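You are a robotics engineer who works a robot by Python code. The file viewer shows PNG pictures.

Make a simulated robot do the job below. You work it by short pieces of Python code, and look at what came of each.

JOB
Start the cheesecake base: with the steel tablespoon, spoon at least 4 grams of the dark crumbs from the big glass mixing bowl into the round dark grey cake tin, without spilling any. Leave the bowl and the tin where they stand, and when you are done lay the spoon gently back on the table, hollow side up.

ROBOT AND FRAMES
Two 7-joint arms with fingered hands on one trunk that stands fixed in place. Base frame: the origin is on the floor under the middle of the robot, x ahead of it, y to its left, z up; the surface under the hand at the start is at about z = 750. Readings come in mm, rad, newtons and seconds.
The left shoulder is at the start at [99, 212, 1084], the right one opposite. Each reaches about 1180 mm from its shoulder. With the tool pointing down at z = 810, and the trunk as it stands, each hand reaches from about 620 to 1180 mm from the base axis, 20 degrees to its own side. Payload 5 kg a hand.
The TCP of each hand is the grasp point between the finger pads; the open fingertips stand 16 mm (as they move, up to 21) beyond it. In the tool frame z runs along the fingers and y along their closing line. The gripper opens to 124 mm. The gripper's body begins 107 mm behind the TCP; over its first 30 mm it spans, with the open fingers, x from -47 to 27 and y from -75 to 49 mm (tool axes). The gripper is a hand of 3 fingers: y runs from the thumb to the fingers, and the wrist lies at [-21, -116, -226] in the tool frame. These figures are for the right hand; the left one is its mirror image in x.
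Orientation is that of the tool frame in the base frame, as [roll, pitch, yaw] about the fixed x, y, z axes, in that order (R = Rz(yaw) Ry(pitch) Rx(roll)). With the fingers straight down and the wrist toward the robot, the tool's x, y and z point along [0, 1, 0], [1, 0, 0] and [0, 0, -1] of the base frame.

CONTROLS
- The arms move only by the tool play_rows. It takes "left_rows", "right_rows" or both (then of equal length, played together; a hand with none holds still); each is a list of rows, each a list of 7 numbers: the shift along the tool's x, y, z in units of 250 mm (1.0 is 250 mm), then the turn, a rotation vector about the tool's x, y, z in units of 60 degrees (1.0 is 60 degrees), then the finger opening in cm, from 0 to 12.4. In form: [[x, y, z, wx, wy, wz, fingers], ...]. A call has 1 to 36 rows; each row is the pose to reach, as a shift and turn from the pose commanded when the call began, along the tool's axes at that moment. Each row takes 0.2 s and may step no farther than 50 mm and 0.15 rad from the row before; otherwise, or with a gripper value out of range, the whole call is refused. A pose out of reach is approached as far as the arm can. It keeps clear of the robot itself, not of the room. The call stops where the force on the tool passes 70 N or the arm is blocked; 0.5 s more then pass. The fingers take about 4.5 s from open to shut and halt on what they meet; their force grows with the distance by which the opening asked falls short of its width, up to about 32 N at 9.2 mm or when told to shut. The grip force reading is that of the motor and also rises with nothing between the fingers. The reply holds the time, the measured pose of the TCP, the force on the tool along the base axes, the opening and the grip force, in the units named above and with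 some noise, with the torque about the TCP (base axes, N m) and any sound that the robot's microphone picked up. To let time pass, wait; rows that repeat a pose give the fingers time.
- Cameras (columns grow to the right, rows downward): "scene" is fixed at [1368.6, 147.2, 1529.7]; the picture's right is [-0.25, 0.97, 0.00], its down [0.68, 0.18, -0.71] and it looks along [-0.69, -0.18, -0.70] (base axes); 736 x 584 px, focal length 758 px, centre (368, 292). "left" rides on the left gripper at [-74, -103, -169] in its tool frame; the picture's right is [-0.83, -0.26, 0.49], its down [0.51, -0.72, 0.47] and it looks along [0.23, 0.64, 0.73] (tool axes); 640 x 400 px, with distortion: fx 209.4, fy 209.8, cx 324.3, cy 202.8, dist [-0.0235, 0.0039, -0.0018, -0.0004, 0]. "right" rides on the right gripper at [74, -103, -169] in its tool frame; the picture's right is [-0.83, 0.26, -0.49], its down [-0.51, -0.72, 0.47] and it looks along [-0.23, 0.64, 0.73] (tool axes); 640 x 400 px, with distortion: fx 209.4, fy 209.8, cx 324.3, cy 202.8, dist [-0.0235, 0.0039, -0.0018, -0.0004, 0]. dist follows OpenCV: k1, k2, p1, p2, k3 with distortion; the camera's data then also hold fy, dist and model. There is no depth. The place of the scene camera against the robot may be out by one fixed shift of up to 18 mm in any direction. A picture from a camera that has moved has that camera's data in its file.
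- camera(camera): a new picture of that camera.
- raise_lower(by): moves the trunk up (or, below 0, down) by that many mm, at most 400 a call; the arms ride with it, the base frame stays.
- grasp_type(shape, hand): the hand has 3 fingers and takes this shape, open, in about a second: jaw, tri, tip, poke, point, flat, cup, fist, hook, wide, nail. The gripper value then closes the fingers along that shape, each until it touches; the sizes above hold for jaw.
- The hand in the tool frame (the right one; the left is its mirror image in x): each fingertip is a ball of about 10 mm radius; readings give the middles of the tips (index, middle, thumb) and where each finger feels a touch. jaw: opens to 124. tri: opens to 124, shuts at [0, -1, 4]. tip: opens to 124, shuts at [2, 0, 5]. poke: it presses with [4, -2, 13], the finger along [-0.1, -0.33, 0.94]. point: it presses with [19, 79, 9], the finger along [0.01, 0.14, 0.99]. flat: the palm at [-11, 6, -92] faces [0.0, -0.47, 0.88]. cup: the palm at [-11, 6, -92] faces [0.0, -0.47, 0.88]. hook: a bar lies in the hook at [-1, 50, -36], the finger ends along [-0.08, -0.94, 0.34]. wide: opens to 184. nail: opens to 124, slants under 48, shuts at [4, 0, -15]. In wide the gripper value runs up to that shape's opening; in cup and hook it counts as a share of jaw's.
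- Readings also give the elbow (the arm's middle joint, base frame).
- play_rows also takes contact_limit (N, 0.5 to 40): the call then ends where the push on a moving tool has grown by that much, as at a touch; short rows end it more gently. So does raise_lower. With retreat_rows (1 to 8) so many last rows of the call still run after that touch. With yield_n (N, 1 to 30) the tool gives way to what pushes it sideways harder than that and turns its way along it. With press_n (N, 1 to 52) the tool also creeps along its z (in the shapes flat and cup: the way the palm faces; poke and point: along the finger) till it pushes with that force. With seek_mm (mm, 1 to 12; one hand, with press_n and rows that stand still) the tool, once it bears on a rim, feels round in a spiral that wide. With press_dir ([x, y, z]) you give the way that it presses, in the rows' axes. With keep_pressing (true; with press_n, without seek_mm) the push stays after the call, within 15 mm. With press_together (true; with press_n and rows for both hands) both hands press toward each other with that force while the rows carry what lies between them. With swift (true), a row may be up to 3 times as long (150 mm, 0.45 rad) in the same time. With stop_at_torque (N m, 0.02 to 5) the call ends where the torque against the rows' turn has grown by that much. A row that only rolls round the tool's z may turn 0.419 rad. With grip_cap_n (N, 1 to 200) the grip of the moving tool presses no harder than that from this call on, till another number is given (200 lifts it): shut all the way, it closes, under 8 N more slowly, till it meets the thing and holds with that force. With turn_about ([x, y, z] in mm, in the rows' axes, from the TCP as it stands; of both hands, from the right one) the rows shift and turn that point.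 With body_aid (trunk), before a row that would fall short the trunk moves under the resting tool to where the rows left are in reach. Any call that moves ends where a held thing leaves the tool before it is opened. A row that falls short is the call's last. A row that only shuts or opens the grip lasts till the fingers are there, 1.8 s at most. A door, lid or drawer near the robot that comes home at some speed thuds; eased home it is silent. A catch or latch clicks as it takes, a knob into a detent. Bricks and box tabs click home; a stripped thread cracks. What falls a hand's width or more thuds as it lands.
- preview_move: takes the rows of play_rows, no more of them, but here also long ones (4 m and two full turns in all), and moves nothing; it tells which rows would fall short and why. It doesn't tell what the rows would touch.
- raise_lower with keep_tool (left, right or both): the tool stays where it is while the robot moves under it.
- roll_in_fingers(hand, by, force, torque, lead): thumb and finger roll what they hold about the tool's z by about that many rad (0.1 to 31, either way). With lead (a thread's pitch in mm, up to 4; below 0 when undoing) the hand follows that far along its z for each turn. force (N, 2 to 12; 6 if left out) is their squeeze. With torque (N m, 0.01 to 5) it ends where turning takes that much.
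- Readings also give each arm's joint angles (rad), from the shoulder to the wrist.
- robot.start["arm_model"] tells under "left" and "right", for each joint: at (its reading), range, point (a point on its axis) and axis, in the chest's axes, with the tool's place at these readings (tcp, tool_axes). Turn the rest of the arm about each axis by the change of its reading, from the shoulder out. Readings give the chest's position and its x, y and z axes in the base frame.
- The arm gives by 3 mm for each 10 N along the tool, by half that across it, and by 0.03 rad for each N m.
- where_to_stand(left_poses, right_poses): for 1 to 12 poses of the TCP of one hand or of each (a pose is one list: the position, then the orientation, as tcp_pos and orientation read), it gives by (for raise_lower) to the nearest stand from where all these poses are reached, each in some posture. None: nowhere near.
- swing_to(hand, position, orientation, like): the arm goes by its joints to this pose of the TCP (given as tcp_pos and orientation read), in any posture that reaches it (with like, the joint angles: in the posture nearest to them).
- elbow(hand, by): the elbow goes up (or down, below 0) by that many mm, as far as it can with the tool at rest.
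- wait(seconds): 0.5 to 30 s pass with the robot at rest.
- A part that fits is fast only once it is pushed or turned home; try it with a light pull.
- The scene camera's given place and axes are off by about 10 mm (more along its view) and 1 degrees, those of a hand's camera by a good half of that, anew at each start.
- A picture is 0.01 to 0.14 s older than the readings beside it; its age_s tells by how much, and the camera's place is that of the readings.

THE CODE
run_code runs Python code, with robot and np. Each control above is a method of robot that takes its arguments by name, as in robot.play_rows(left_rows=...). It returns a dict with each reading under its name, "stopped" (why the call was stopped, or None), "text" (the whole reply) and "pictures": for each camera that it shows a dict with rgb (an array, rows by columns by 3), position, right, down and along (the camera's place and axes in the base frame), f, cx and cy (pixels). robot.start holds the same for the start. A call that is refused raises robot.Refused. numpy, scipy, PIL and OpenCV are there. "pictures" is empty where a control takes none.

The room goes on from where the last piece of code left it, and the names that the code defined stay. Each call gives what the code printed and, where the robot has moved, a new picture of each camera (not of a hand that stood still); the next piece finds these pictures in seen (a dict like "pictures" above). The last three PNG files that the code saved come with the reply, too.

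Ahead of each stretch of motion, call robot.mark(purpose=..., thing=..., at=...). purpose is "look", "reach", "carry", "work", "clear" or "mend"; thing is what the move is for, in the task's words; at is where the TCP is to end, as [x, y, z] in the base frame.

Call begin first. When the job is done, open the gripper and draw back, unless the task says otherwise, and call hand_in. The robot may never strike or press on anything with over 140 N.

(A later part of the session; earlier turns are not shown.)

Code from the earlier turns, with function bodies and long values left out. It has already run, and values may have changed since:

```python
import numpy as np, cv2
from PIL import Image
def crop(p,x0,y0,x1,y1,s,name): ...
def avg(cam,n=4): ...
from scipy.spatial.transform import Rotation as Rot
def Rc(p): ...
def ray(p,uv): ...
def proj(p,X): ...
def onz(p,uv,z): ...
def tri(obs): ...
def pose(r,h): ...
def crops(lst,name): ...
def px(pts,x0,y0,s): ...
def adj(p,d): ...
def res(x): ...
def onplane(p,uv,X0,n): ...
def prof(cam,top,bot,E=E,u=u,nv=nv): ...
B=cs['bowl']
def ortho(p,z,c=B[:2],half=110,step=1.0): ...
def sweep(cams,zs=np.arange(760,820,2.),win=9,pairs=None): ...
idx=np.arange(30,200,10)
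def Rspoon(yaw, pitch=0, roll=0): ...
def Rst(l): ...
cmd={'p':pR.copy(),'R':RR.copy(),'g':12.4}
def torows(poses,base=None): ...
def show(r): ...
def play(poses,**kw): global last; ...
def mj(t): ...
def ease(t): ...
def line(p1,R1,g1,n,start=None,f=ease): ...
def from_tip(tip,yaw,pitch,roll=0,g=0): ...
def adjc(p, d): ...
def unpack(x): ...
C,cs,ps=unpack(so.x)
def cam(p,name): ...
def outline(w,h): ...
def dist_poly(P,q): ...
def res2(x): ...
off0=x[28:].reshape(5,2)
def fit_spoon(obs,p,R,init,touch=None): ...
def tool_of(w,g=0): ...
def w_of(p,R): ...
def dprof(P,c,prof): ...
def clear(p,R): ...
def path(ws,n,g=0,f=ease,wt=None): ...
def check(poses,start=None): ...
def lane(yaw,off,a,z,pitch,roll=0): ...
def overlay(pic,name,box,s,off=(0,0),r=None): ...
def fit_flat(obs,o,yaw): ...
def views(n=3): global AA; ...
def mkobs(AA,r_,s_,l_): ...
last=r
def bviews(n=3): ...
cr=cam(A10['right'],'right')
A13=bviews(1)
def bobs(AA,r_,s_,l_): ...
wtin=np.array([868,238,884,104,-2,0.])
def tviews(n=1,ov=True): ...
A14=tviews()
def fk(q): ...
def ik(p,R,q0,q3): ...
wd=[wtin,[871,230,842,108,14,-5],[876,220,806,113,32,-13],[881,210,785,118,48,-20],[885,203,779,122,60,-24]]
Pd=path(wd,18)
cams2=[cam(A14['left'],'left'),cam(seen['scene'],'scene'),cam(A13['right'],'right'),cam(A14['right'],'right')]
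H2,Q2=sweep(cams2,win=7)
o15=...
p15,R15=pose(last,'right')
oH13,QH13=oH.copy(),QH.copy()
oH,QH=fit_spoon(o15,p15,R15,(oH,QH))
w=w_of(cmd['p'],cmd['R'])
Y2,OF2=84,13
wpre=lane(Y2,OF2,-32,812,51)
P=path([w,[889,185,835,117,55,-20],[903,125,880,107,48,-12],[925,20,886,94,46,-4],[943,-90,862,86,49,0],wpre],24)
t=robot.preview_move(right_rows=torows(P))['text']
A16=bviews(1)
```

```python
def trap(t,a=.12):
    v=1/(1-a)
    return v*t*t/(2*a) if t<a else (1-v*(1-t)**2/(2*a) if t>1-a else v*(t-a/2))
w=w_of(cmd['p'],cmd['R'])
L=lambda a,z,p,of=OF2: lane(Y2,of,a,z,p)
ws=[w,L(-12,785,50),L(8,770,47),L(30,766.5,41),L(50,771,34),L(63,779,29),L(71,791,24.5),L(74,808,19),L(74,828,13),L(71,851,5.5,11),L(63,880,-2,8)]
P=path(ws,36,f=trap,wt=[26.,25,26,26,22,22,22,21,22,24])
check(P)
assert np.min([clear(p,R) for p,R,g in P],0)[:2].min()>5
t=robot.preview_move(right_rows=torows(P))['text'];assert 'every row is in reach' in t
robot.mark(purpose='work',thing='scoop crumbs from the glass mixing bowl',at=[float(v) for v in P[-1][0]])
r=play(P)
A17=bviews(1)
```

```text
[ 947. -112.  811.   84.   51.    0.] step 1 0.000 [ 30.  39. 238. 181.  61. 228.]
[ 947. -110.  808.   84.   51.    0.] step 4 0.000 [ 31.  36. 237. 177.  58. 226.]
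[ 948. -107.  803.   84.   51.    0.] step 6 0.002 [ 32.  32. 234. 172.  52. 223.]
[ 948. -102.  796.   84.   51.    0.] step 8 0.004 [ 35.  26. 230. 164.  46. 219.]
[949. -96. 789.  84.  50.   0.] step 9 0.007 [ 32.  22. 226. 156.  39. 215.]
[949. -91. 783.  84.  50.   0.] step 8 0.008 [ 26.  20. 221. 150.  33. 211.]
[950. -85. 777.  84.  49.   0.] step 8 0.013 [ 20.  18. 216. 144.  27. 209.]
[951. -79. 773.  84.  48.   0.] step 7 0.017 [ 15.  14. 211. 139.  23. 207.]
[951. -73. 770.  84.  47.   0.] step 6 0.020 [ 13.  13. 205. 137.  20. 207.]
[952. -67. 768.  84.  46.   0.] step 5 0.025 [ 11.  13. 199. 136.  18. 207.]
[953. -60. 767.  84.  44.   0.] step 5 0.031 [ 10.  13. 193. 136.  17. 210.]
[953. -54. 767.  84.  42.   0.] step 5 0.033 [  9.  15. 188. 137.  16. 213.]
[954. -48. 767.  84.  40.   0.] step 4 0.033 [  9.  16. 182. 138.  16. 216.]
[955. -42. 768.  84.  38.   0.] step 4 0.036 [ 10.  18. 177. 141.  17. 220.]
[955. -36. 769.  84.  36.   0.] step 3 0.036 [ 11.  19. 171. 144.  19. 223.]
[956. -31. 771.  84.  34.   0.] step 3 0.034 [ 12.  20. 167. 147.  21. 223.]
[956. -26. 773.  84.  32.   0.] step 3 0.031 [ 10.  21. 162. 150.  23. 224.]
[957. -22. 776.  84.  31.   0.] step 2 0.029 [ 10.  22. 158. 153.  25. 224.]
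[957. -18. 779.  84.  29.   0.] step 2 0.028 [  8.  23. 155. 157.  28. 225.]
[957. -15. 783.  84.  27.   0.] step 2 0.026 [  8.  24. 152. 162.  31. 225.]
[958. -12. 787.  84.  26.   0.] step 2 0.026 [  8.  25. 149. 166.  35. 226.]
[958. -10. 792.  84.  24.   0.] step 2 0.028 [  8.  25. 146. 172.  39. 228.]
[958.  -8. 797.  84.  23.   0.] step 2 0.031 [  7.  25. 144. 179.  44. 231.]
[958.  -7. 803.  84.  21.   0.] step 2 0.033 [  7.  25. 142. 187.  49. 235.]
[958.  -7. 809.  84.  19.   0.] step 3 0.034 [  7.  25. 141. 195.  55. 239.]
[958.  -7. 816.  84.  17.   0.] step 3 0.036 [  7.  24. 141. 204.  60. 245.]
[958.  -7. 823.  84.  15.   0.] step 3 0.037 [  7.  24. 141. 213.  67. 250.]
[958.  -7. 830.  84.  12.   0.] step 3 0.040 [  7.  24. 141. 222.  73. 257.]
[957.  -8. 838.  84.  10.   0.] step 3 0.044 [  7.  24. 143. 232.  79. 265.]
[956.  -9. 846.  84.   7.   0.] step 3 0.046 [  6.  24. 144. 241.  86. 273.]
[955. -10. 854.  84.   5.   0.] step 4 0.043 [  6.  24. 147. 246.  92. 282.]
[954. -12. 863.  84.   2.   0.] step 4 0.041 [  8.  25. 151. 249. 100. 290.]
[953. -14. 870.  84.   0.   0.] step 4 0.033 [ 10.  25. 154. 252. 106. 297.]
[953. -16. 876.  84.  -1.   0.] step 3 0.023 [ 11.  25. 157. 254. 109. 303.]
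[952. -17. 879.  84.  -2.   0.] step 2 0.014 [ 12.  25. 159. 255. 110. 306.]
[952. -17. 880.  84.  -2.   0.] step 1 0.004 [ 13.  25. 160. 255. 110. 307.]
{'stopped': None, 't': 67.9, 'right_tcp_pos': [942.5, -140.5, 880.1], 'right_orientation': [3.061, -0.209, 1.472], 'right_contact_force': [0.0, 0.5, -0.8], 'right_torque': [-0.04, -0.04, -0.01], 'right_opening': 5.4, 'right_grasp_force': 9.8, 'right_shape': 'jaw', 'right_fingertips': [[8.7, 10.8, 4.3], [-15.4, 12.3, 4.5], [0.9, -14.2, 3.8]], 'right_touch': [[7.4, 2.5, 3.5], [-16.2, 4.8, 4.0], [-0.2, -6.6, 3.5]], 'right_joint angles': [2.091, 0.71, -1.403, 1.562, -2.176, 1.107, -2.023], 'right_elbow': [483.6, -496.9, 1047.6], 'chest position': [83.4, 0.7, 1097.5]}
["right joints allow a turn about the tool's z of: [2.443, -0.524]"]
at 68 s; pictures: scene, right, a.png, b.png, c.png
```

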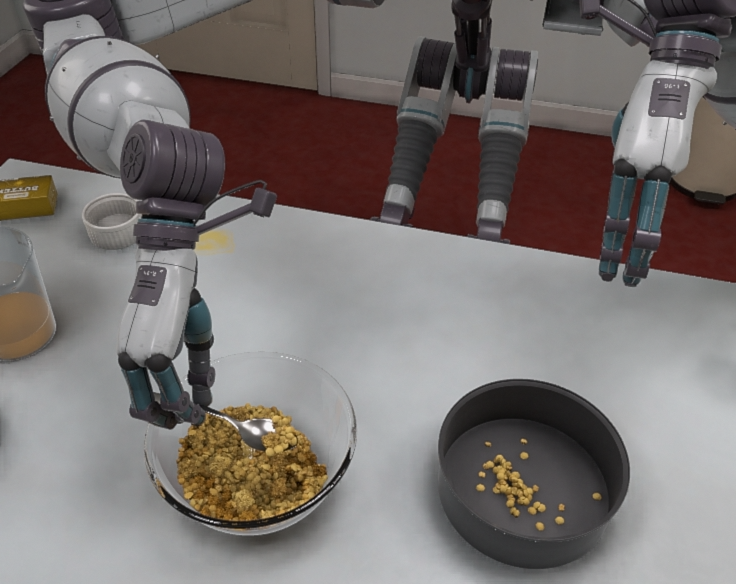

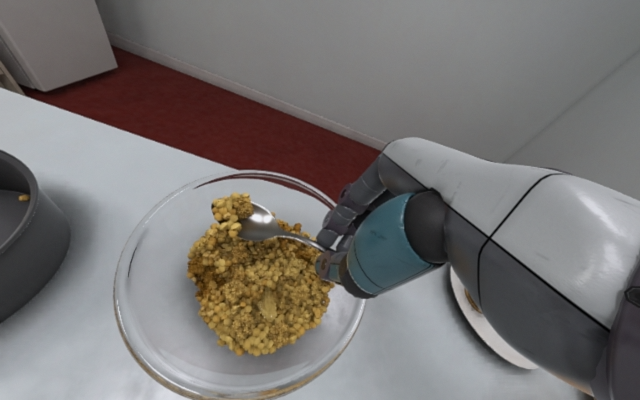

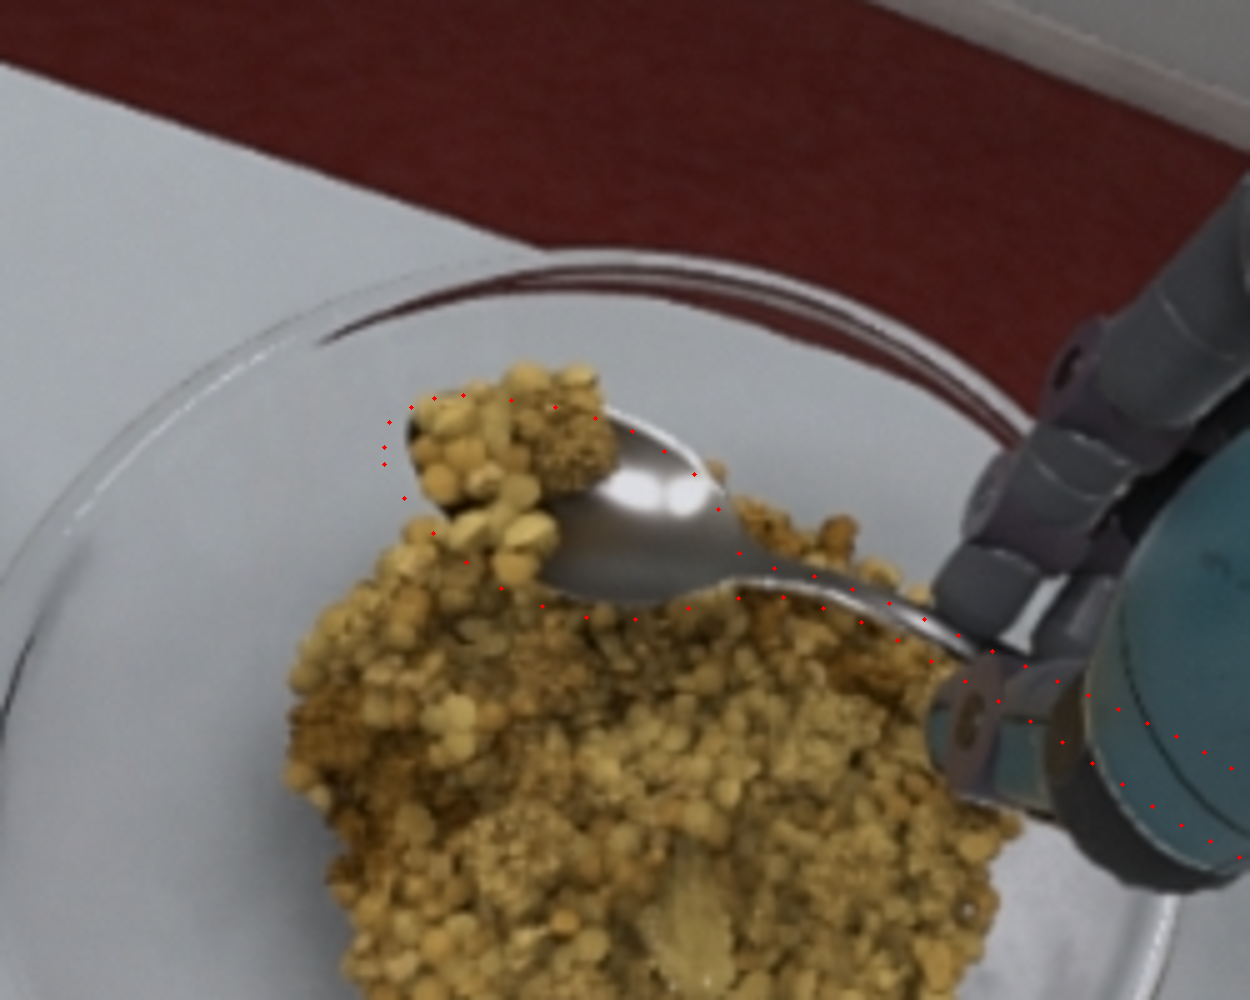

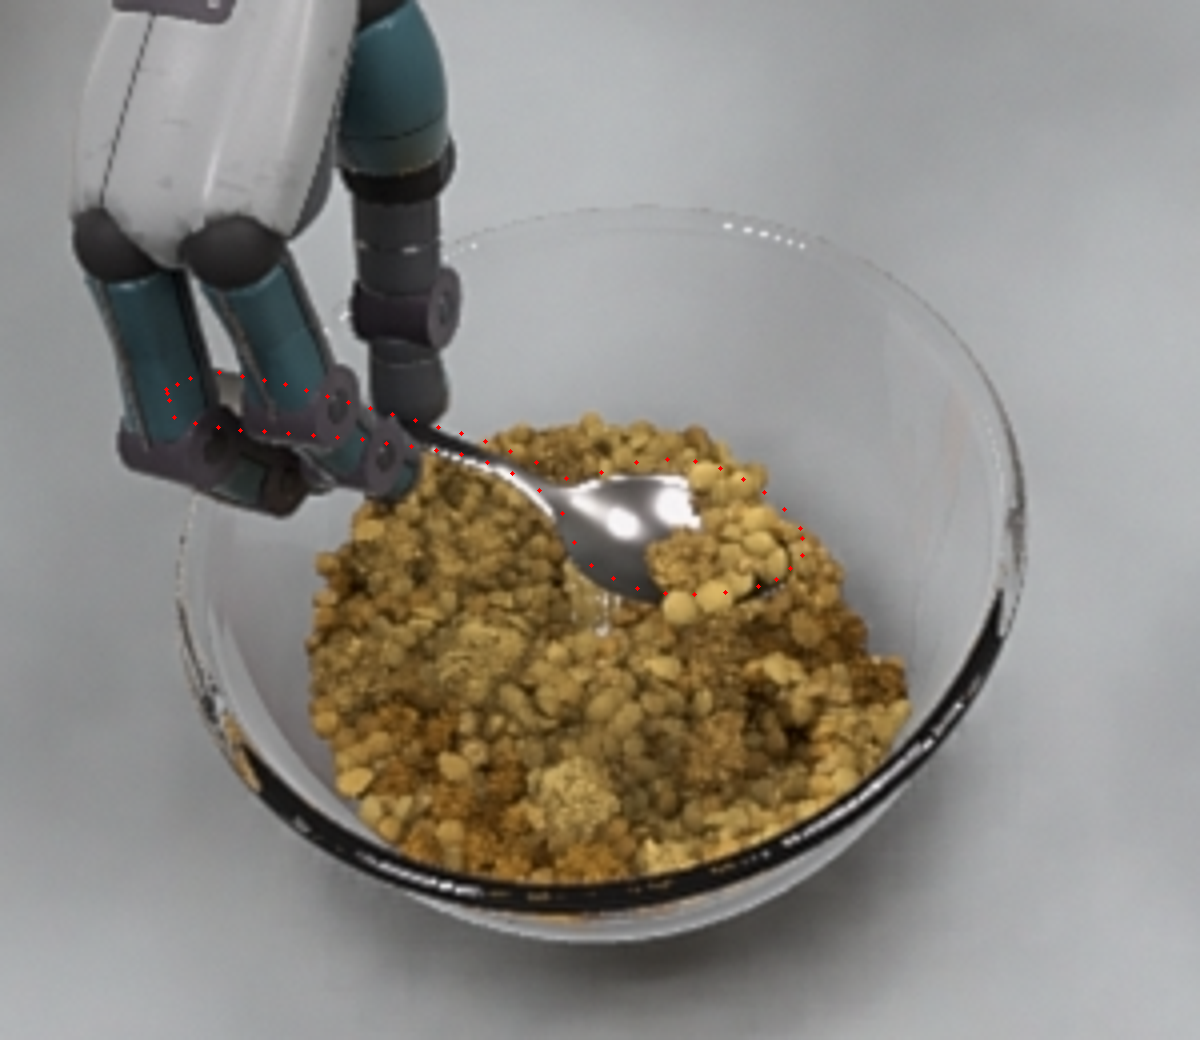

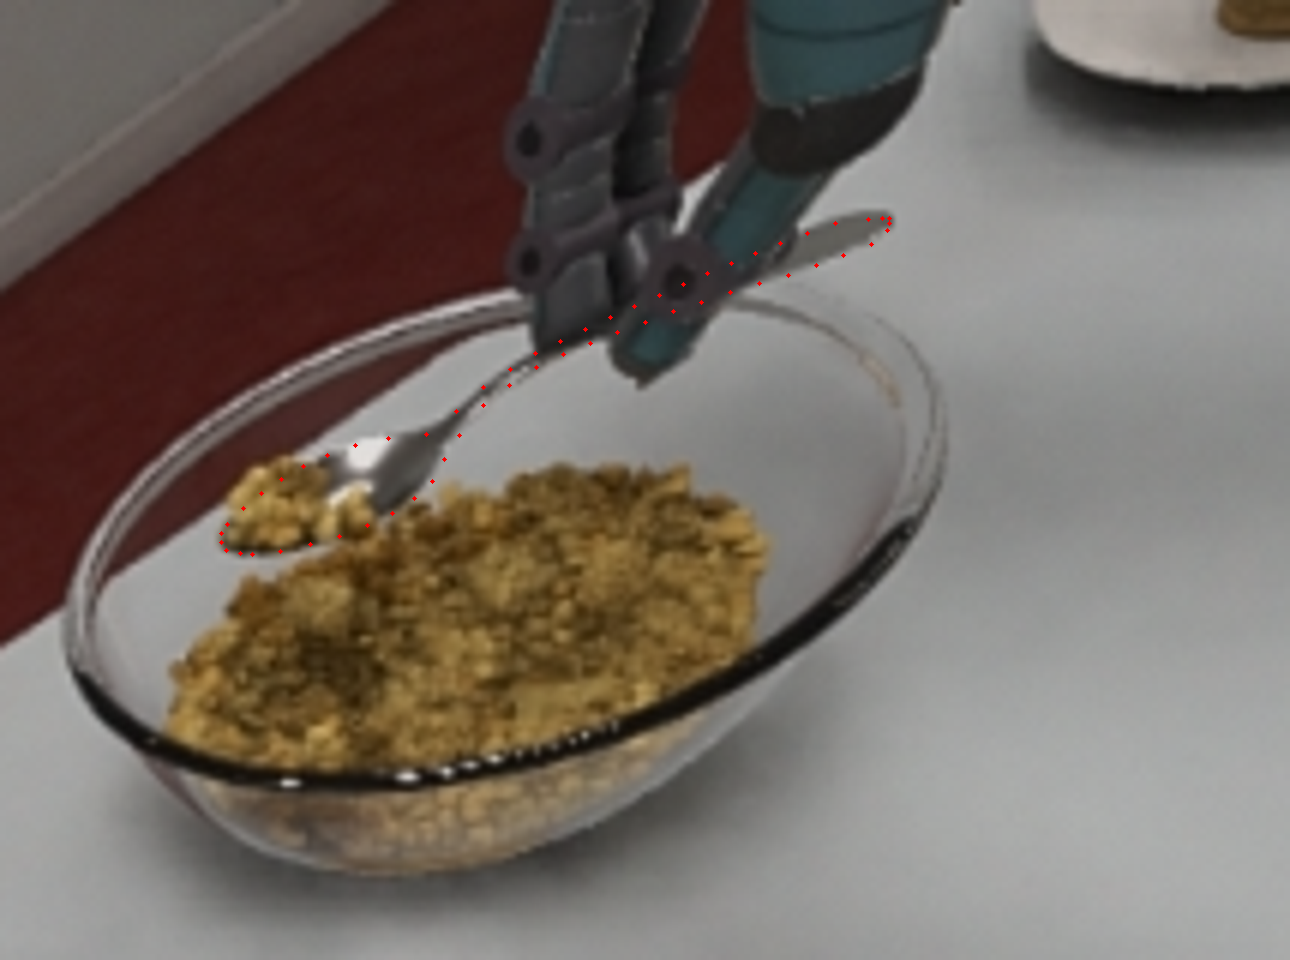

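```python
o17=bobs(A17,[(404,430),(415,475),(550,588),(620,604),(690,596),(750,586),(810,592),(870,614),(930,645),(900,598),(840,573),(790,558),(752,535),(715,475),(670,435),(615,405)],
[(440,427),(500,457),(550,484),(600,479),(650,474),(440,454),(500,479),(545,515),(575,565),(630,597)],
[(895,220),(860,212),(810,230),(790,270),(850,248),(540,346),(490,380),(440,422),(400,436),(350,442),(540,367),(490,397),(445,442),(420,490),(385,513),(280,554),(235,554)])
p17,R17=pose(last,'right')
oH,QH=fit_spoon(o17,p17,R17,(oH13,QH13));oH17,QH17=oH.copy(),QH.copy()
w=w_of(cmd['p'],cmd['R']);print(w)
Pc=path([w,[949,-3,892,84,-3,0],[915,120,897,93,-3,0],[876,222,892,102,-3,0],wtin],23)
wd=[wtin,[871,230,842,108,14,-5],[876,221,806,113,32,-13],[881,212,786,118,48,-20],[885,207,780,122,60,-24]]
Pd=path(wd,17)
m=np.min([clear(p,R) for p,R,g in Pc+Pd],0);print(m)
t=robot.preview_move(right_rows=torows(Pc[::2]+Pd))['text'];print(t)
assert 'every row is in reach' in t and m.min()>10 and m[5]>30
robot.mark(purpose='carry',thing='spoonful of crumbs to the cake tin',at=[float(v) for v in Pc[-1][0]])
r=play(Pc);rc2=r
if not r['stopped']:
    robot.mark(purpose='work',thing='tip the crumbs into the cake tin',at=[float(v) for v in Pd[-1][0]])
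    r=play(Pd+[Pd[-1]]*4)
A18=tviews()
```

```text
shift [0.856 0.84  0.663] rot deg [-1.8   -2.156 -0.012] [-0.193 -0.122 -0.434 -0.121 -0.009  0.619] 17.847412389134874 52
[957.347 -18.556 878.45   82.133  -0.696  -2.164]
[15.031 21.251 26.65  35.428 29.85  36.331]
every row is in reach
right fingertips at the last pose, as now bent (base frame): [[921.0, 170.0, 880.0], [933.0, 159.0, 898.0], [911.0, 146.0, 881.0]]
{'stopped': None, 't': 73.1, 'right_tcp_pos': [900.0, 119.1, 882.3], 'right_orientation': [3.099, -0.238, 1.851], 'right_contact_force': [-0.9, -0.5, -1.2], 'right_torque': [-0.04, -0.04, 0.0], 'right_opening': 5.1, 'right_grasp_force': 10.3, 'right_shape': 'jaw', 'right_fingertips': [[7.9, 10.8, 5.0], [-16.6, 12.0, 4.7], [0.9, -14.2, 3.8]], 'right_touch': [[8.5, 3.9, 4.4], [-16.0, 4.0, 4.3], [0.9, -5.6, 4.9]], 'right_joint angles': [2.098, 0.368, -1.398, 1.45, -2.061, 1.068, -2.192], 'right_elbow': [554.2, -351.6, 1041.6], 'chest position': [83.3, 0.6, 1097.5]}
["right joints allow a turn about the tool's z of: [2.269, -0.524]"]
{'stopped': None, 't': 77.4, 'right_tcp_pos': [916.7, 160.1, 887.6], 'right_orientation': [2.822, 0.868, 2.298], 'right_contact_force': [-0.4, -0.3, -0.2], 'right_mean force': [-0.15, -0.15, -0.82], 'right_torque': [-0.01, -0.01, -0.01], 'right_opening': 5.1, 'right_grasp_force': 9.9, 'right_shape': 'jaw', 'right_fingertips': [[7.5, 11.3, 4.6], [-14.7, 12.2, 5.5], [0.9, -14.1, 3.5]], 'right_touch': [[7.8, 2.8, 4.5], [-15.0, 5.4, 4.3], [0.0, -6.3, 4.1]], 'right_joint angles': [2.272, 0.225, -1.799, 1.595, -2.763, 1.072, -2.487], 'right_elbow': [573.5, -284.3, 1109.8], 'chest position': [83.3, 0.7, 1097.5]}
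["right joints allow a turn about the tool's z of: [2.269, -0.524]"]
at 77 s; pictures: scene, right, a.png, b.png, c.png
```

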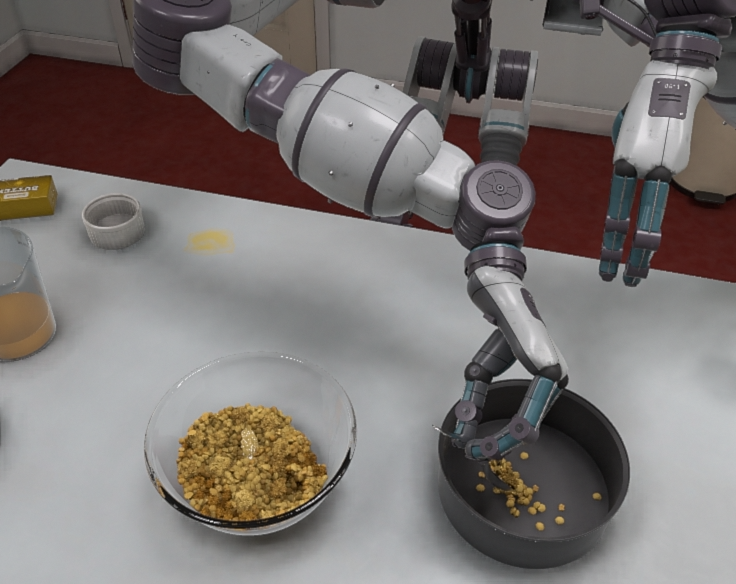

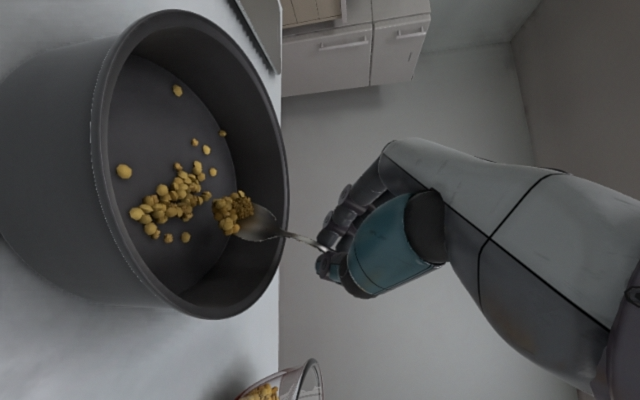

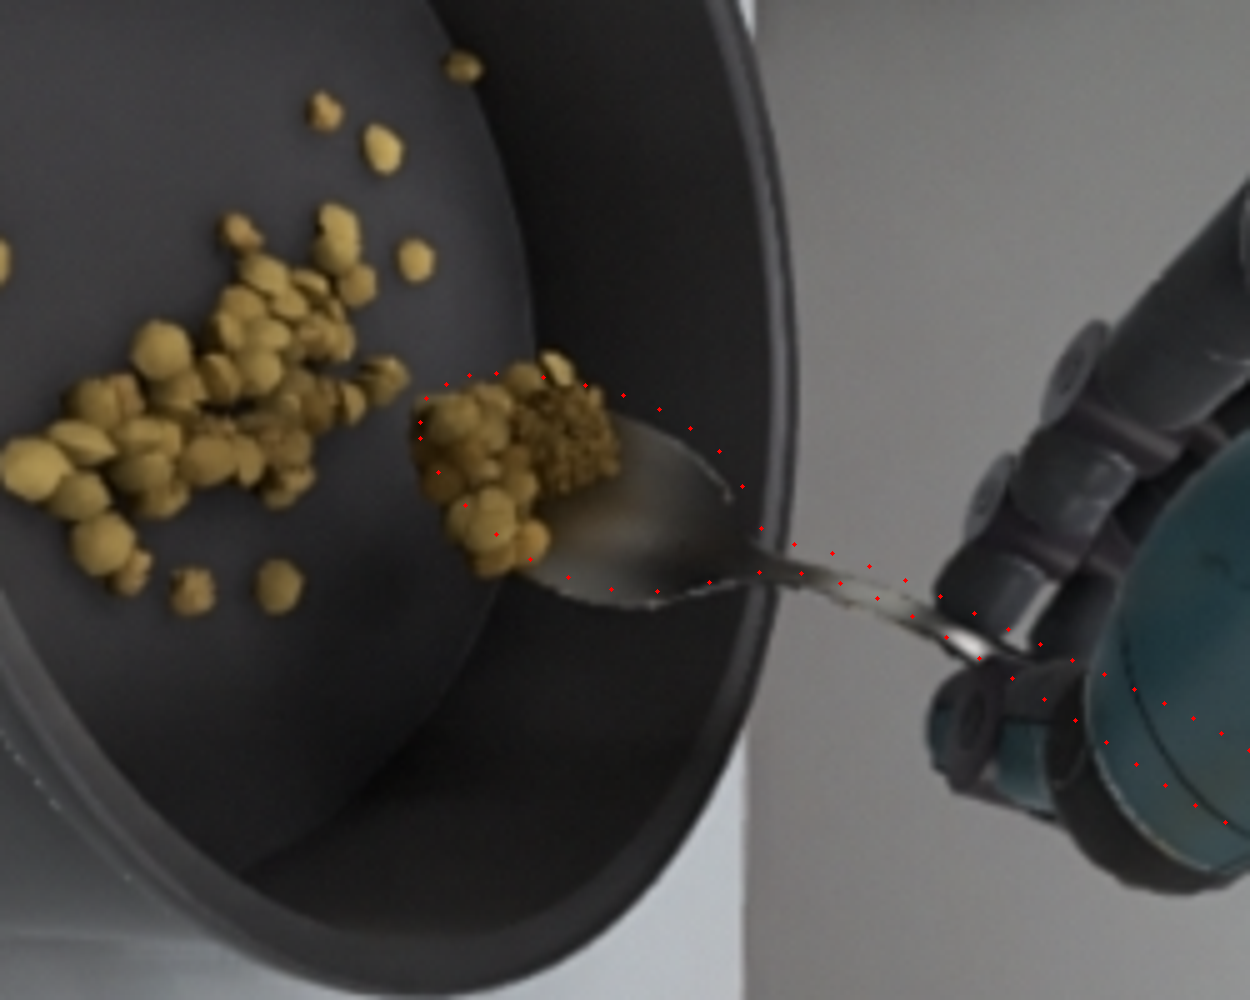

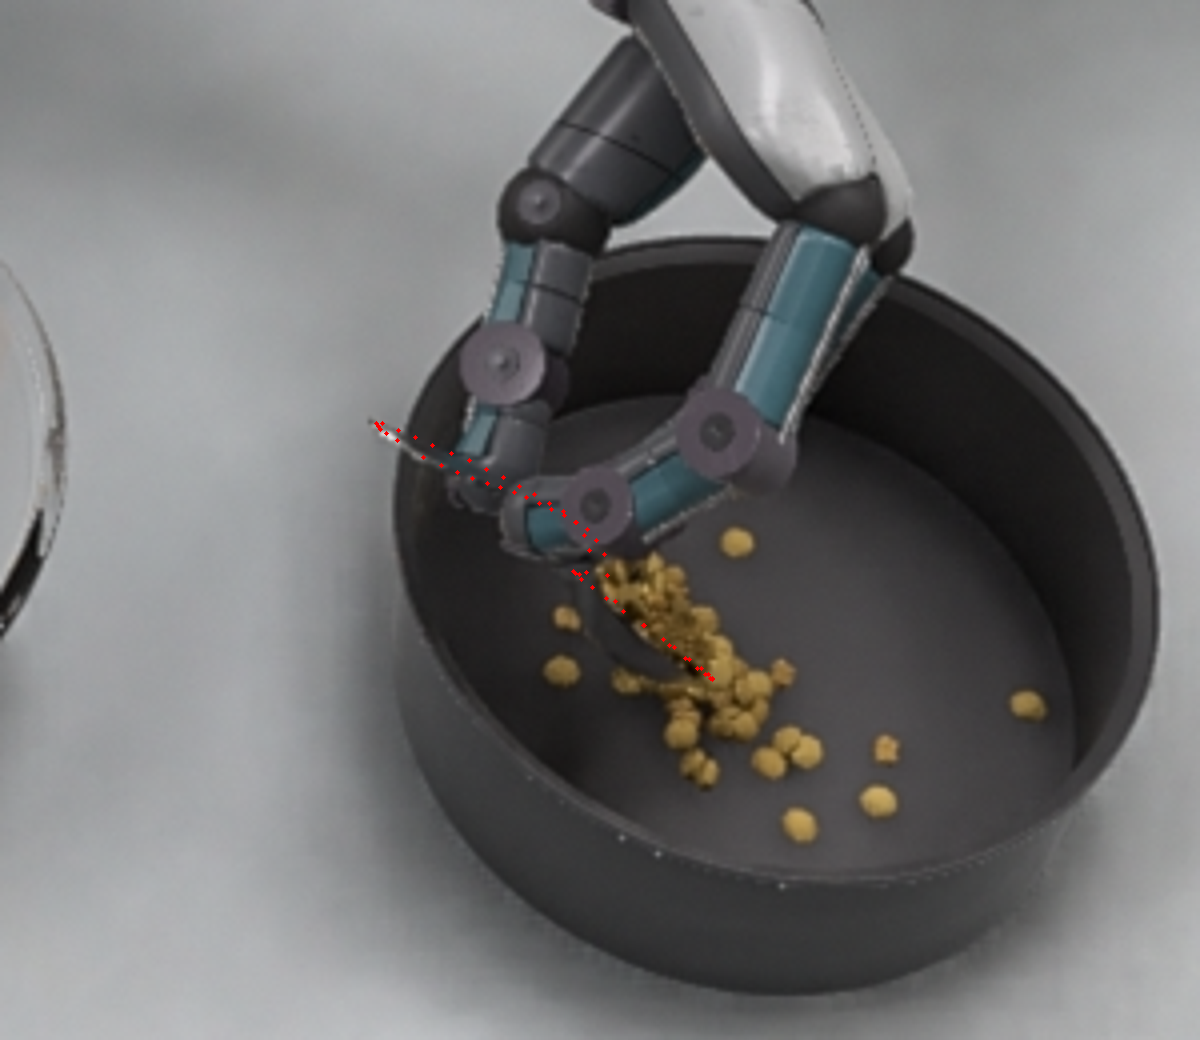

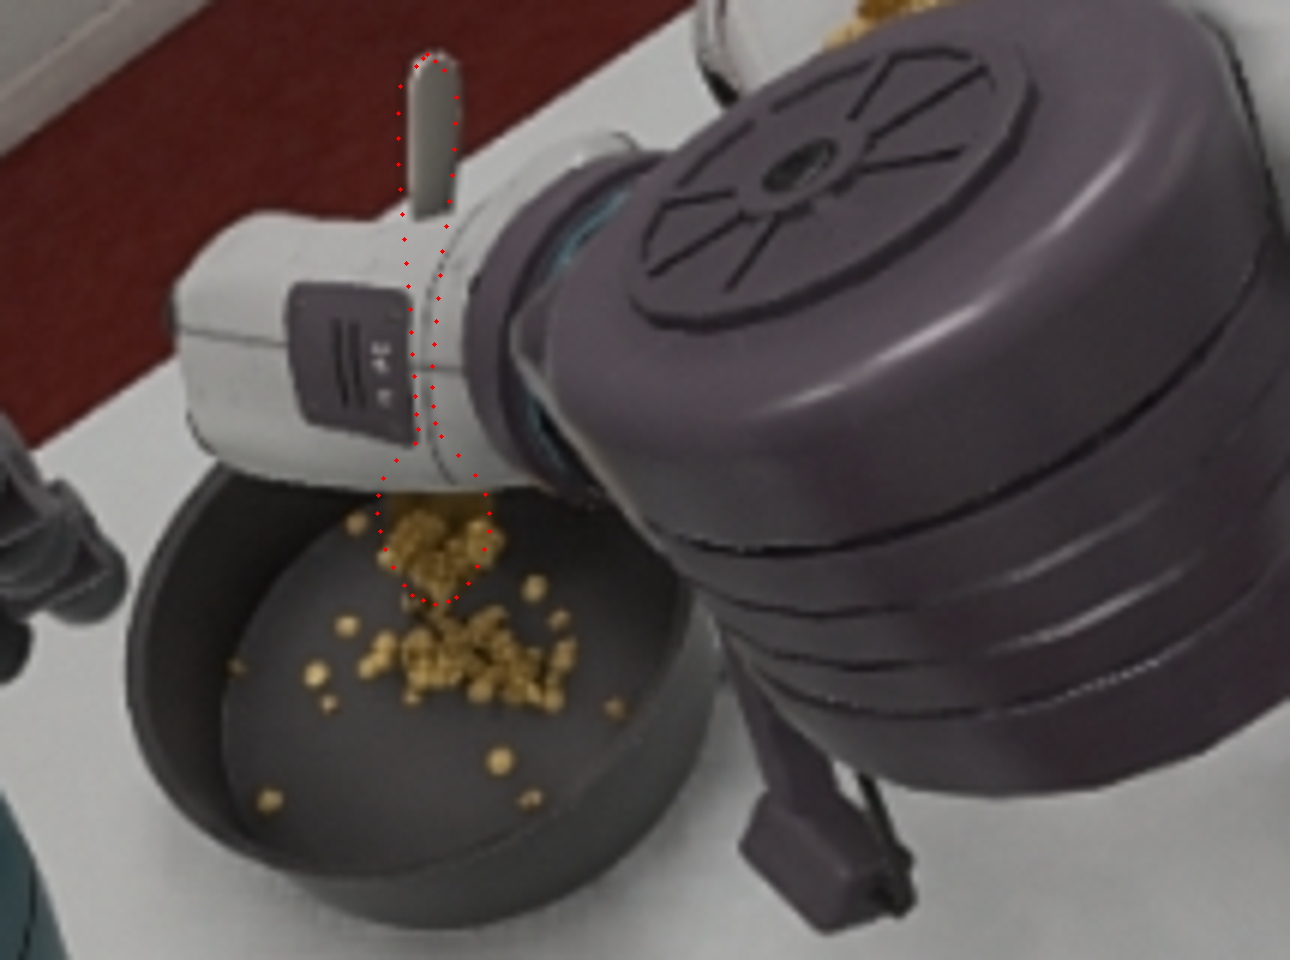

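```python
Cp=np.array(last['chest position']);Ca=np.array(last['chest axes']).T;qn=np.array(last['right_joint angles'])
for tip in [(888,200,781),(890,188,781)]:
  for yaw in [122,130,138,146]:
    for pt,rl in [(78,-24),(78,-15)]:
        p,R,_=tool_of([*tip,yaw,pt,rl]);q,c=ik(p,R,qn,-2.0)
        print(tip,yaw,pt,rl,q.round(2),'%.0e'%c,clear(p,R).round(),fk(q)[2][5].round(),(p+R@[74,-103,-169]).round())
```

```text
(888, 200, 781) 122 78 -24 [ 2.41  0.08 -2.    1.6  -2.79  1.21 -2.5 ] 4e-28 [144. 136.  28.  75.  31.  11.] [664. 183. 999.] [689. 192. 891.]
(888, 200, 781) 122 78 -15 [ 2.41 -0.   -2.    1.51 -2.67  1.32 -2.51] 4e-24 [146. 137.  28.  74.  31. -14.] [ 671.  221. 1005.] [693. 224. 896.]
(888, 200, 781) 130 78 -24 [ 2.41  0.14 -2.    1.64 -2.86  1.07 -2.52] 1e-30 [144. 134.  28.  77.  31.  25.] [669. 152. 999.] [692. 164. 891.]
(888, 200, 781) 130 78 -15 [ 2.42  0.06 -2.    1.57 -2.74  1.2  -2.53] 2e-28 [145. 138.  28.  76.  31.   1.] [ 670.  190. 1005.] [691. 197. 896.]
(888, 200, 781) 138 78 -24 [ 2.4   0.2  -2.    1.67 -2.94  0.92 -2.54] 1e-29 [143. 129.  28.  76.  31.  35.] [678. 122. 999.] [699. 137. 891.]
(888, 200, 781) 138 78 -15 [ 2.42  0.12 -2.    1.62 -2.81  1.07 -2.55] 5e-30 [144. 137.  28.  77.  31.  19.] [ 673.  160. 1005.] [694. 169. 896.]
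(888, 200, 781) 146 78 -24 [ 2.4   0.25 -2.    1.67 -3.01  0.75 -2.55] 3e-24 [144. 123.  28.  76.  31.  46.] [691.  93. 999.] [709. 111. 891.]
(888, 200, 781) 146 78 -15 [ 2.41  0.18 -2.    1.64 -2.88  0.92 -2.58] 7e-30 [144. 133.  28.  77.  31.  30.] [ 681.  131. 1005.] [700. 143. 896.]
(890, 188, 781) 122 78 -24 [ 2.41  0.1  -2.    1.61 -2.8   1.2  -2.5 ] 2e-29 [132. 125.  28.  72.  31.  17.] [666. 171. 999.] [691. 180. 891.]
(890, 188, 781) 122 78 -15 [ 2.41  0.02 -2.    1.53 -2.68  1.32 -2.51] 9e-25 [134. 126.  28.  70.  31. -10.] [ 673.  209. 1005.] [695. 212. 896.]
(890, 188, 781) 130 78 -24 [ 2.41  0.17 -2.    1.65 -2.87  1.06 -2.52] 1e-30 [132. 123.  28.  72.  31.  33.] [671. 140. 999.] [694. 152. 891.]
(890, 188, 781) 130 78 -15 [ 2.42  0.09 -2.    1.59 -2.75  1.2  -2.53] 3e-28 [133. 126.  28.  71.  31.   8.] [ 672.  178. 1005.] [693. 185. 896.]
(890, 188, 781) 138 78 -24 [ 2.4   0.22 -2.    1.68 -2.94  0.91 -2.54] 5e-28 [131. 119.  28.  72.  31.  44.] [680. 110. 999.] [701. 125. 891.]
(890, 188, 781) 138 78 -15 [ 2.41  0.15 -2.    1.63 -2.82  1.06 -2.56] 8e-30 [132. 125.  28.  72.  31.  27.] [ 675.  148. 1005.] [696. 157. 896.]
(890, 188, 781) 146 78 -24 [ 2.4   0.28 -2.    1.68 -3.02  0.74 -2.55] 5e-24 [132. 112.  28.  72.  31.  56.] [693.  81. 999.] [711.  99. 891.]
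(890, 188, 781) 146 78 -15 [ 2.41  0.21 -2.    1.66 -2.88  0.91 -2.58] 1e-29 [132. 122.  28.  72.  31.  39.] [ 683.  119. 1005.] [702. 131. 896.]
at 77 s; pictures: none, as the robot has not moved
```

```python
w=w_of(cmd['p'],cmd['R'])
Pe=path([w,[888,192,781,135,77,-15]],7)
m=np.min([clear(p,R) for p,R,g in Pe],0);print(m)
t=robot.preview_move(right_rows=torows(Pe))['text'];print(t)
assert 'every row is in reach' in t
robot.mark(purpose='work',thing='tip the crumbs into the cake tin',at=[float(v) for v in Pe[-1][0]])
r=play(Pe)
A19=tviews()
```

```text
[115.75  106.666  26.723  53.194  29.923  17.476]
every row is in reach
right fingertips at the last pose, as now bent (base frame): [[912.0, 186.0, 892.0], [920.0, 181.0, 913.0], [902.0, 163.0, 899.0]]
{'stopped': None, 't': 79.2, 'right_tcp_pos': [905.4, 176.7, 899.4], 'right_orientation': [3.042, 1.149, 2.568], 'right_contact_force': [0.3, 0.0, -0.3], 'right_torque': [0.01, 0.0, -0.03], 'right_opening': 4.7, 'right_grasp_force': 10.0, 'right_shape': 'jaw', 'right_fingertips': [[7.5, 11.3, 4.6], [-14.8, 13.0, 4.8], [0.2, -14.7, 2.9]], 'right_touch': [[8.1, 4.4, 3.6], [-15.7, 4.4, 5.0], [-0.5, -5.7, 4.2]], 'right_joint angles': [2.34, 0.148, -1.906, 1.607, -2.812, 1.133, -2.634], 'right_elbow': [574.8, -250.9, 1142.3], 'chest position': [83.4, 0.7, 1097.5]}
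["right joints allow a turn about the tool's z of: [1.92, -0.524]"]
at 79 s; pictures: scene, right, a.png, b.png, c.png
```

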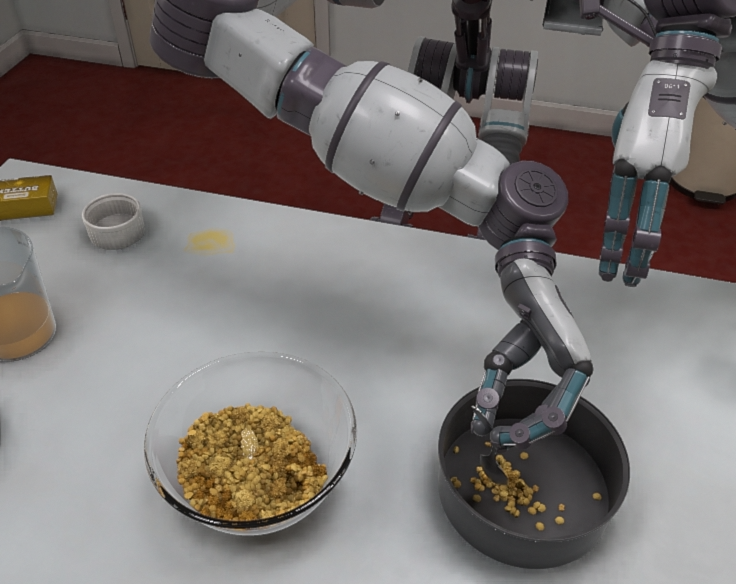

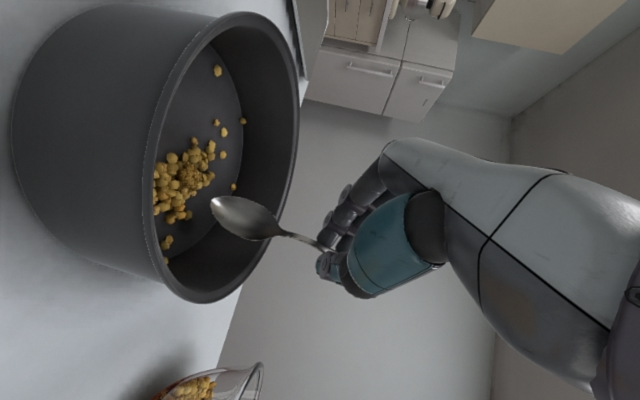

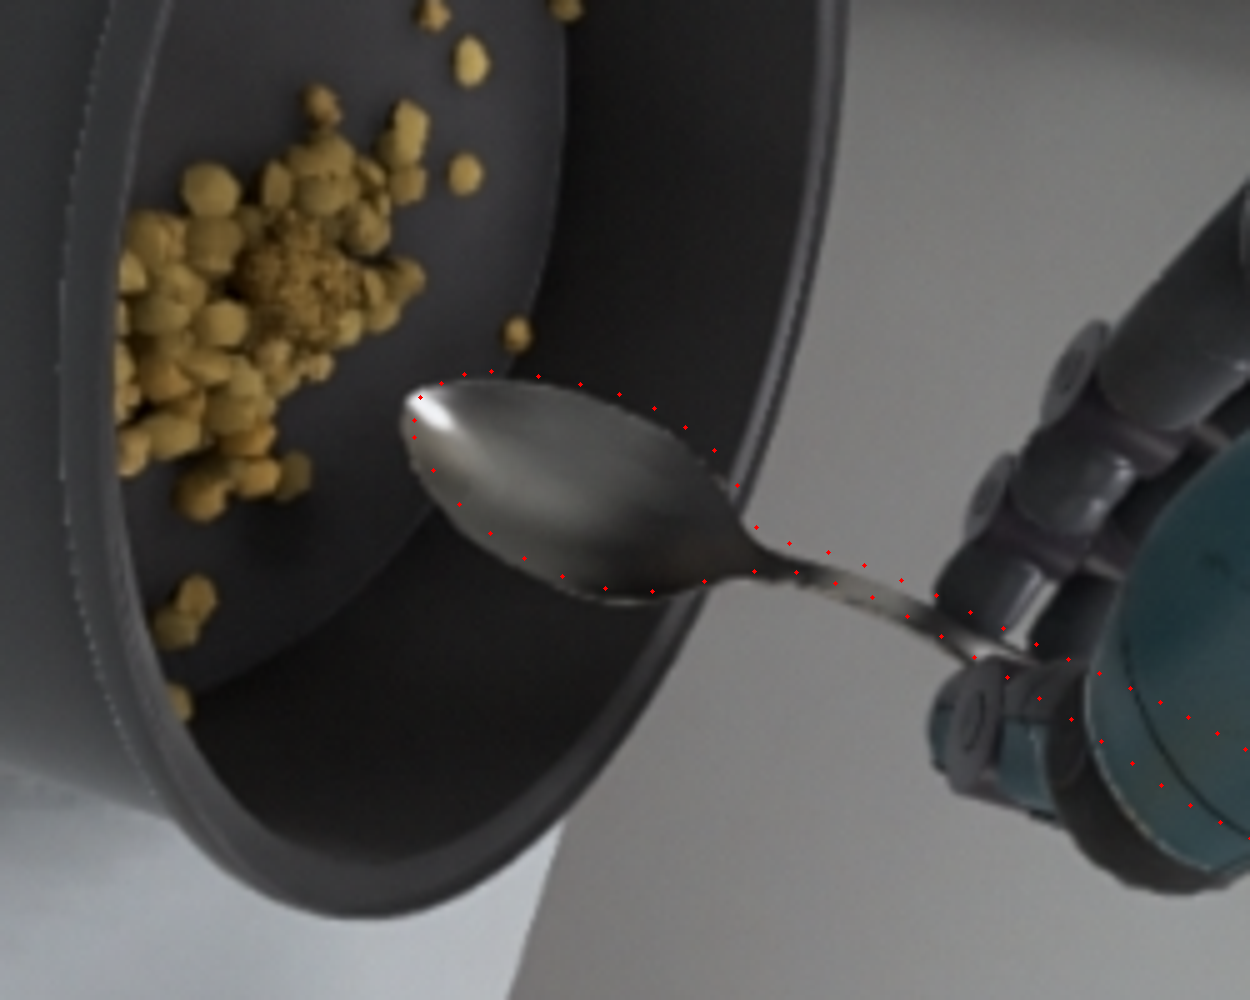

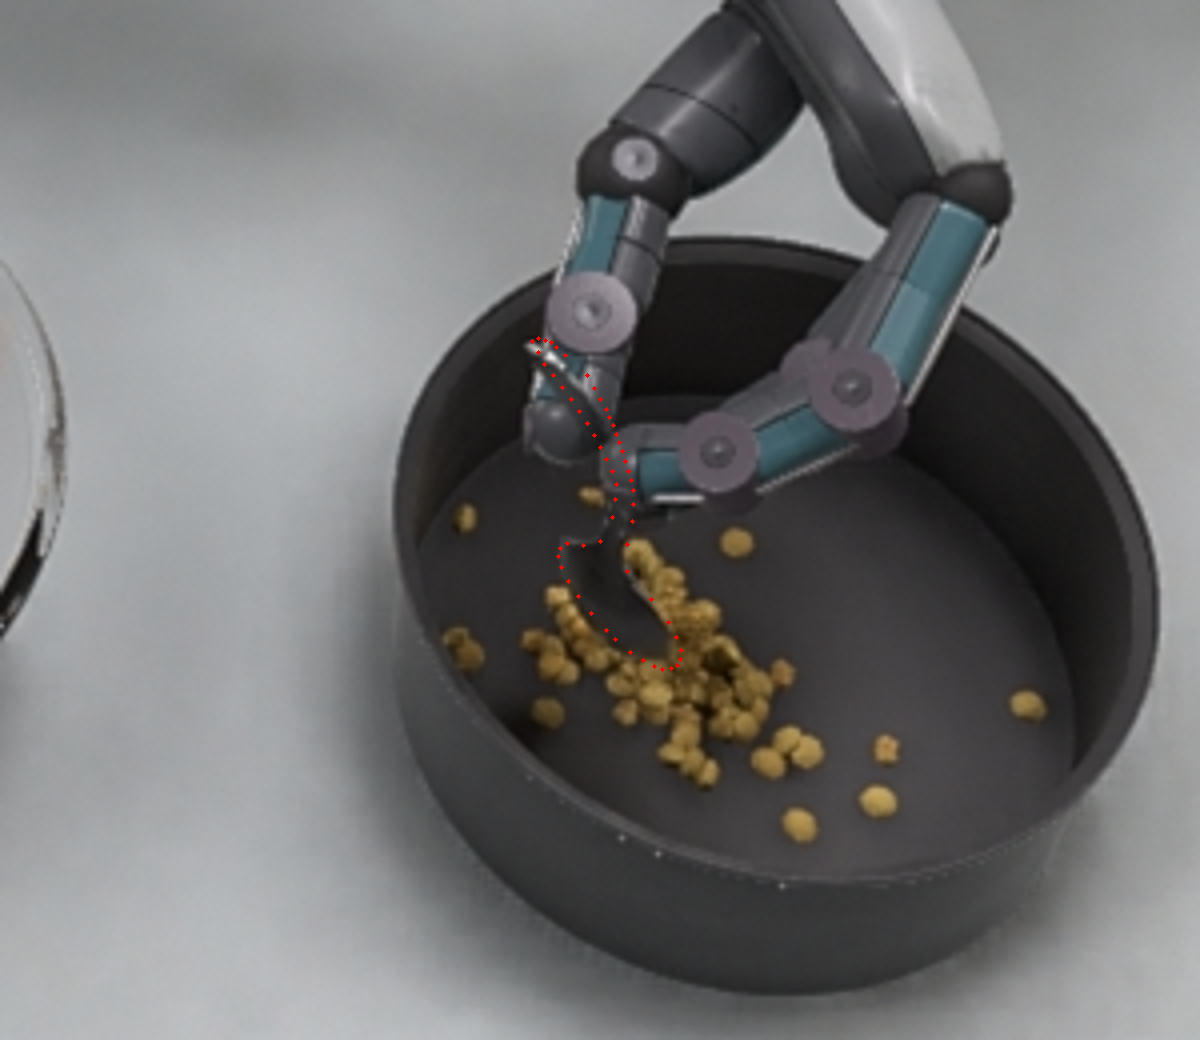

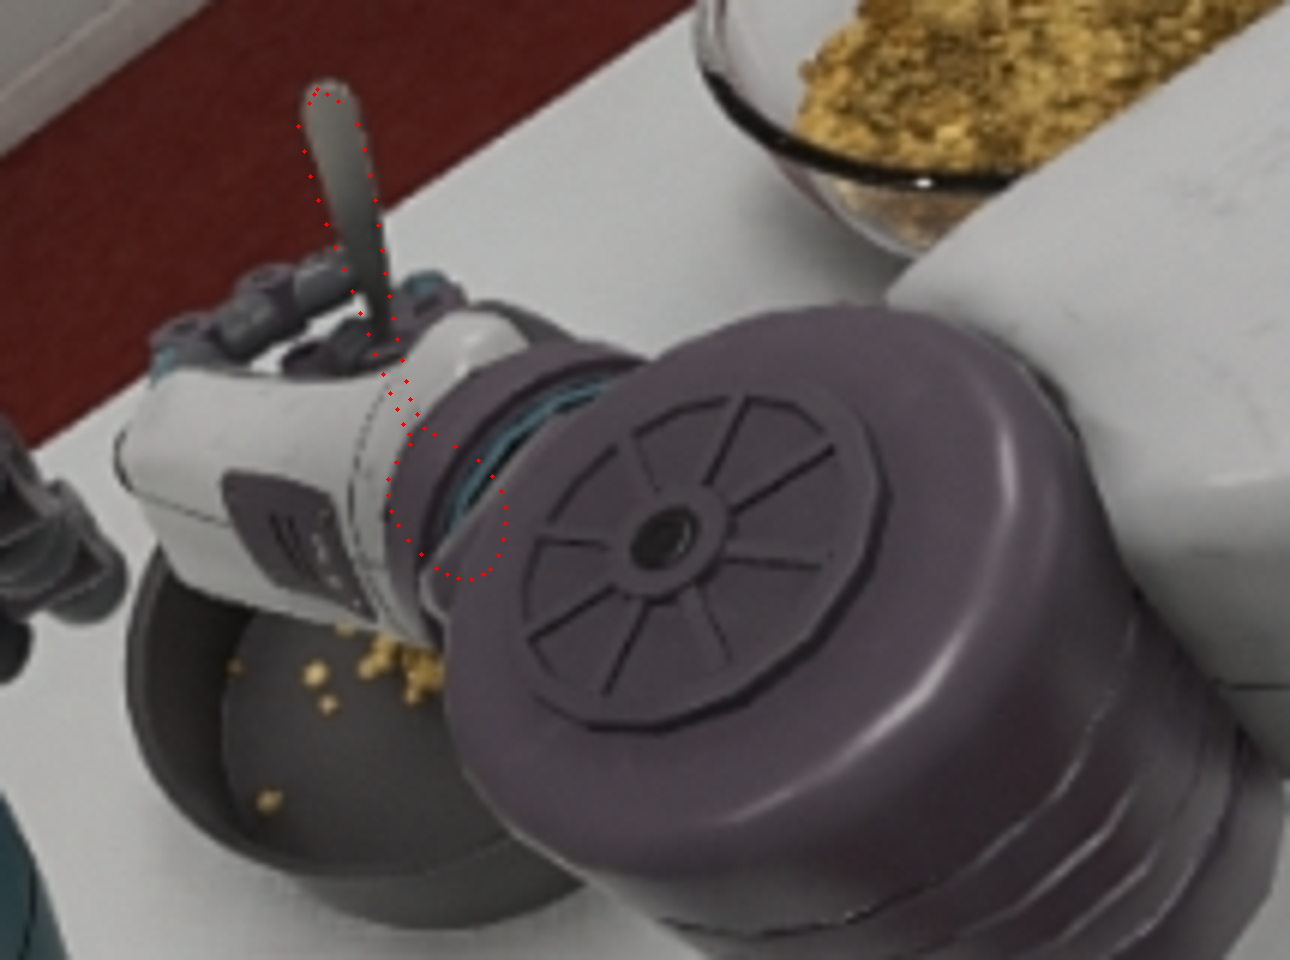

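```python
def hull(pics,p,R,o,Q,erode_mm=0):
    g=np.mgrid[140:205:1.,-30:30:1.,0:45:1.].reshape(3,-1).T
    s=g[:,0];rimz=np.interp(s,[128,196],[10.7,14.5]);e=((s-162)/35)**2+(g[:,1]/21)**2
    ok=(g[:,2]>rimz-10.5*np.clip(1-e,0,1))&(e<1.25)
    X=(g@Q.T+o)@R.T+p
    for nm,pic,of in pics:
        c=cam(pic,nm);im=cv2.resize(np.asarray(pic['rgb']).astype(np.uint8),None,fx=4,fy=4,interpolation=cv2.INTER_CUBIC).astype(int)
        m=(((im[...,0]-im[...,2])>45)&(im[...,0]>95)).astype(np.uint8);m=cv2.morphologyEx(m,cv2.MORPH_CLOSE,np.ones((11,11),np.uint8))
        from scipy.ndimage import binary_fill_holes
        m=binary_fill_holes(m).astype(np.uint8)
        d=cv2.distanceTransform(m,cv2.DIST_L2,5)/4*((X.mean(0)-c['position'])@c['along'])/c['f']
        uv=((proj(c,X)+of+.5)*4).astype(int);ok&=d[uv[:,1],uv[:,0]]>erode_mm
    return ok.sum()/1000,g[ok].min(0),g[ok].max(0)
p14=np.array([900.8,120.2,883.2]);R14=Rot.from_euler('xyz',[3.063,-0.269,1.856]).as_matrix()
for er in [0,1,2]:
    print('1st',er,hull([('right',A14['right'],off0[3]),('scene',A14['scene'],off0[0]+[1,1]),('left',A14['left'],off0[4])],p14,R14,oH13,QH13,er),
     hull([('right',A14['right'],off0[3]),('scene',A14['scene'],off0[0]+[1,1])],p14,R14,oH13,QH13,er)[0])
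    pc=rc2['pictures']
    print('2nd',er,list(pc),hull([(k,pc[k],{'right':off0[3],'scene':off0[0]+[1,1],'left':off0[4]}[k]) for k in pc],*pose(rc2,'right'),oH17,QH17,er))
crops([(A16['scene'],460,430,580,540,6),(A19['scene'],445,430,580,540,6)],'a.png')
crops([(pc['scene'],490,395,575,460,8),(pc['right'],195,175,280,250,8)],'b.png')
Image.fromarray(ortho(cr,791.,c=np.array([968,-60.]),half=45,step=.1)).save('c.png')
```

```text
1st 0 (np.float64(22.078), array([154., -23.,   3.]), array([194.,  19.,  42.])) 24.232
2nd 0 [] (np.float64(88.444), array([140., -23.,   3.]), array([201.,  23.,  44.]))
1st 1 (np.float64(18.763), array([156., -22.,   3.]), array([193.,  18.,  40.])) 20.583
2nd 1 [] (np.float64(88.444), array([140., -23.,   3.]), array([201.,  23.,  44.]))
1st 2 (np.float64(15.261), array([157., -21.,   3.]), array([192.,  17.,  39.])) 16.833
2nd 2 [] (np.float64(88.444), array([140., -23.,   3.]), array([201.,  23.,  44.]))
Traceback (most recent call last):
  File "code43", line 22, in <module>
    crops([(pc['scene'],490,395,575,460,8),(pc['right'],195,175,280,250,8)],'b.png')
            ~~^^^^^^^^^
KeyError: 'scene'
at 79 s; pictures: a.png
```

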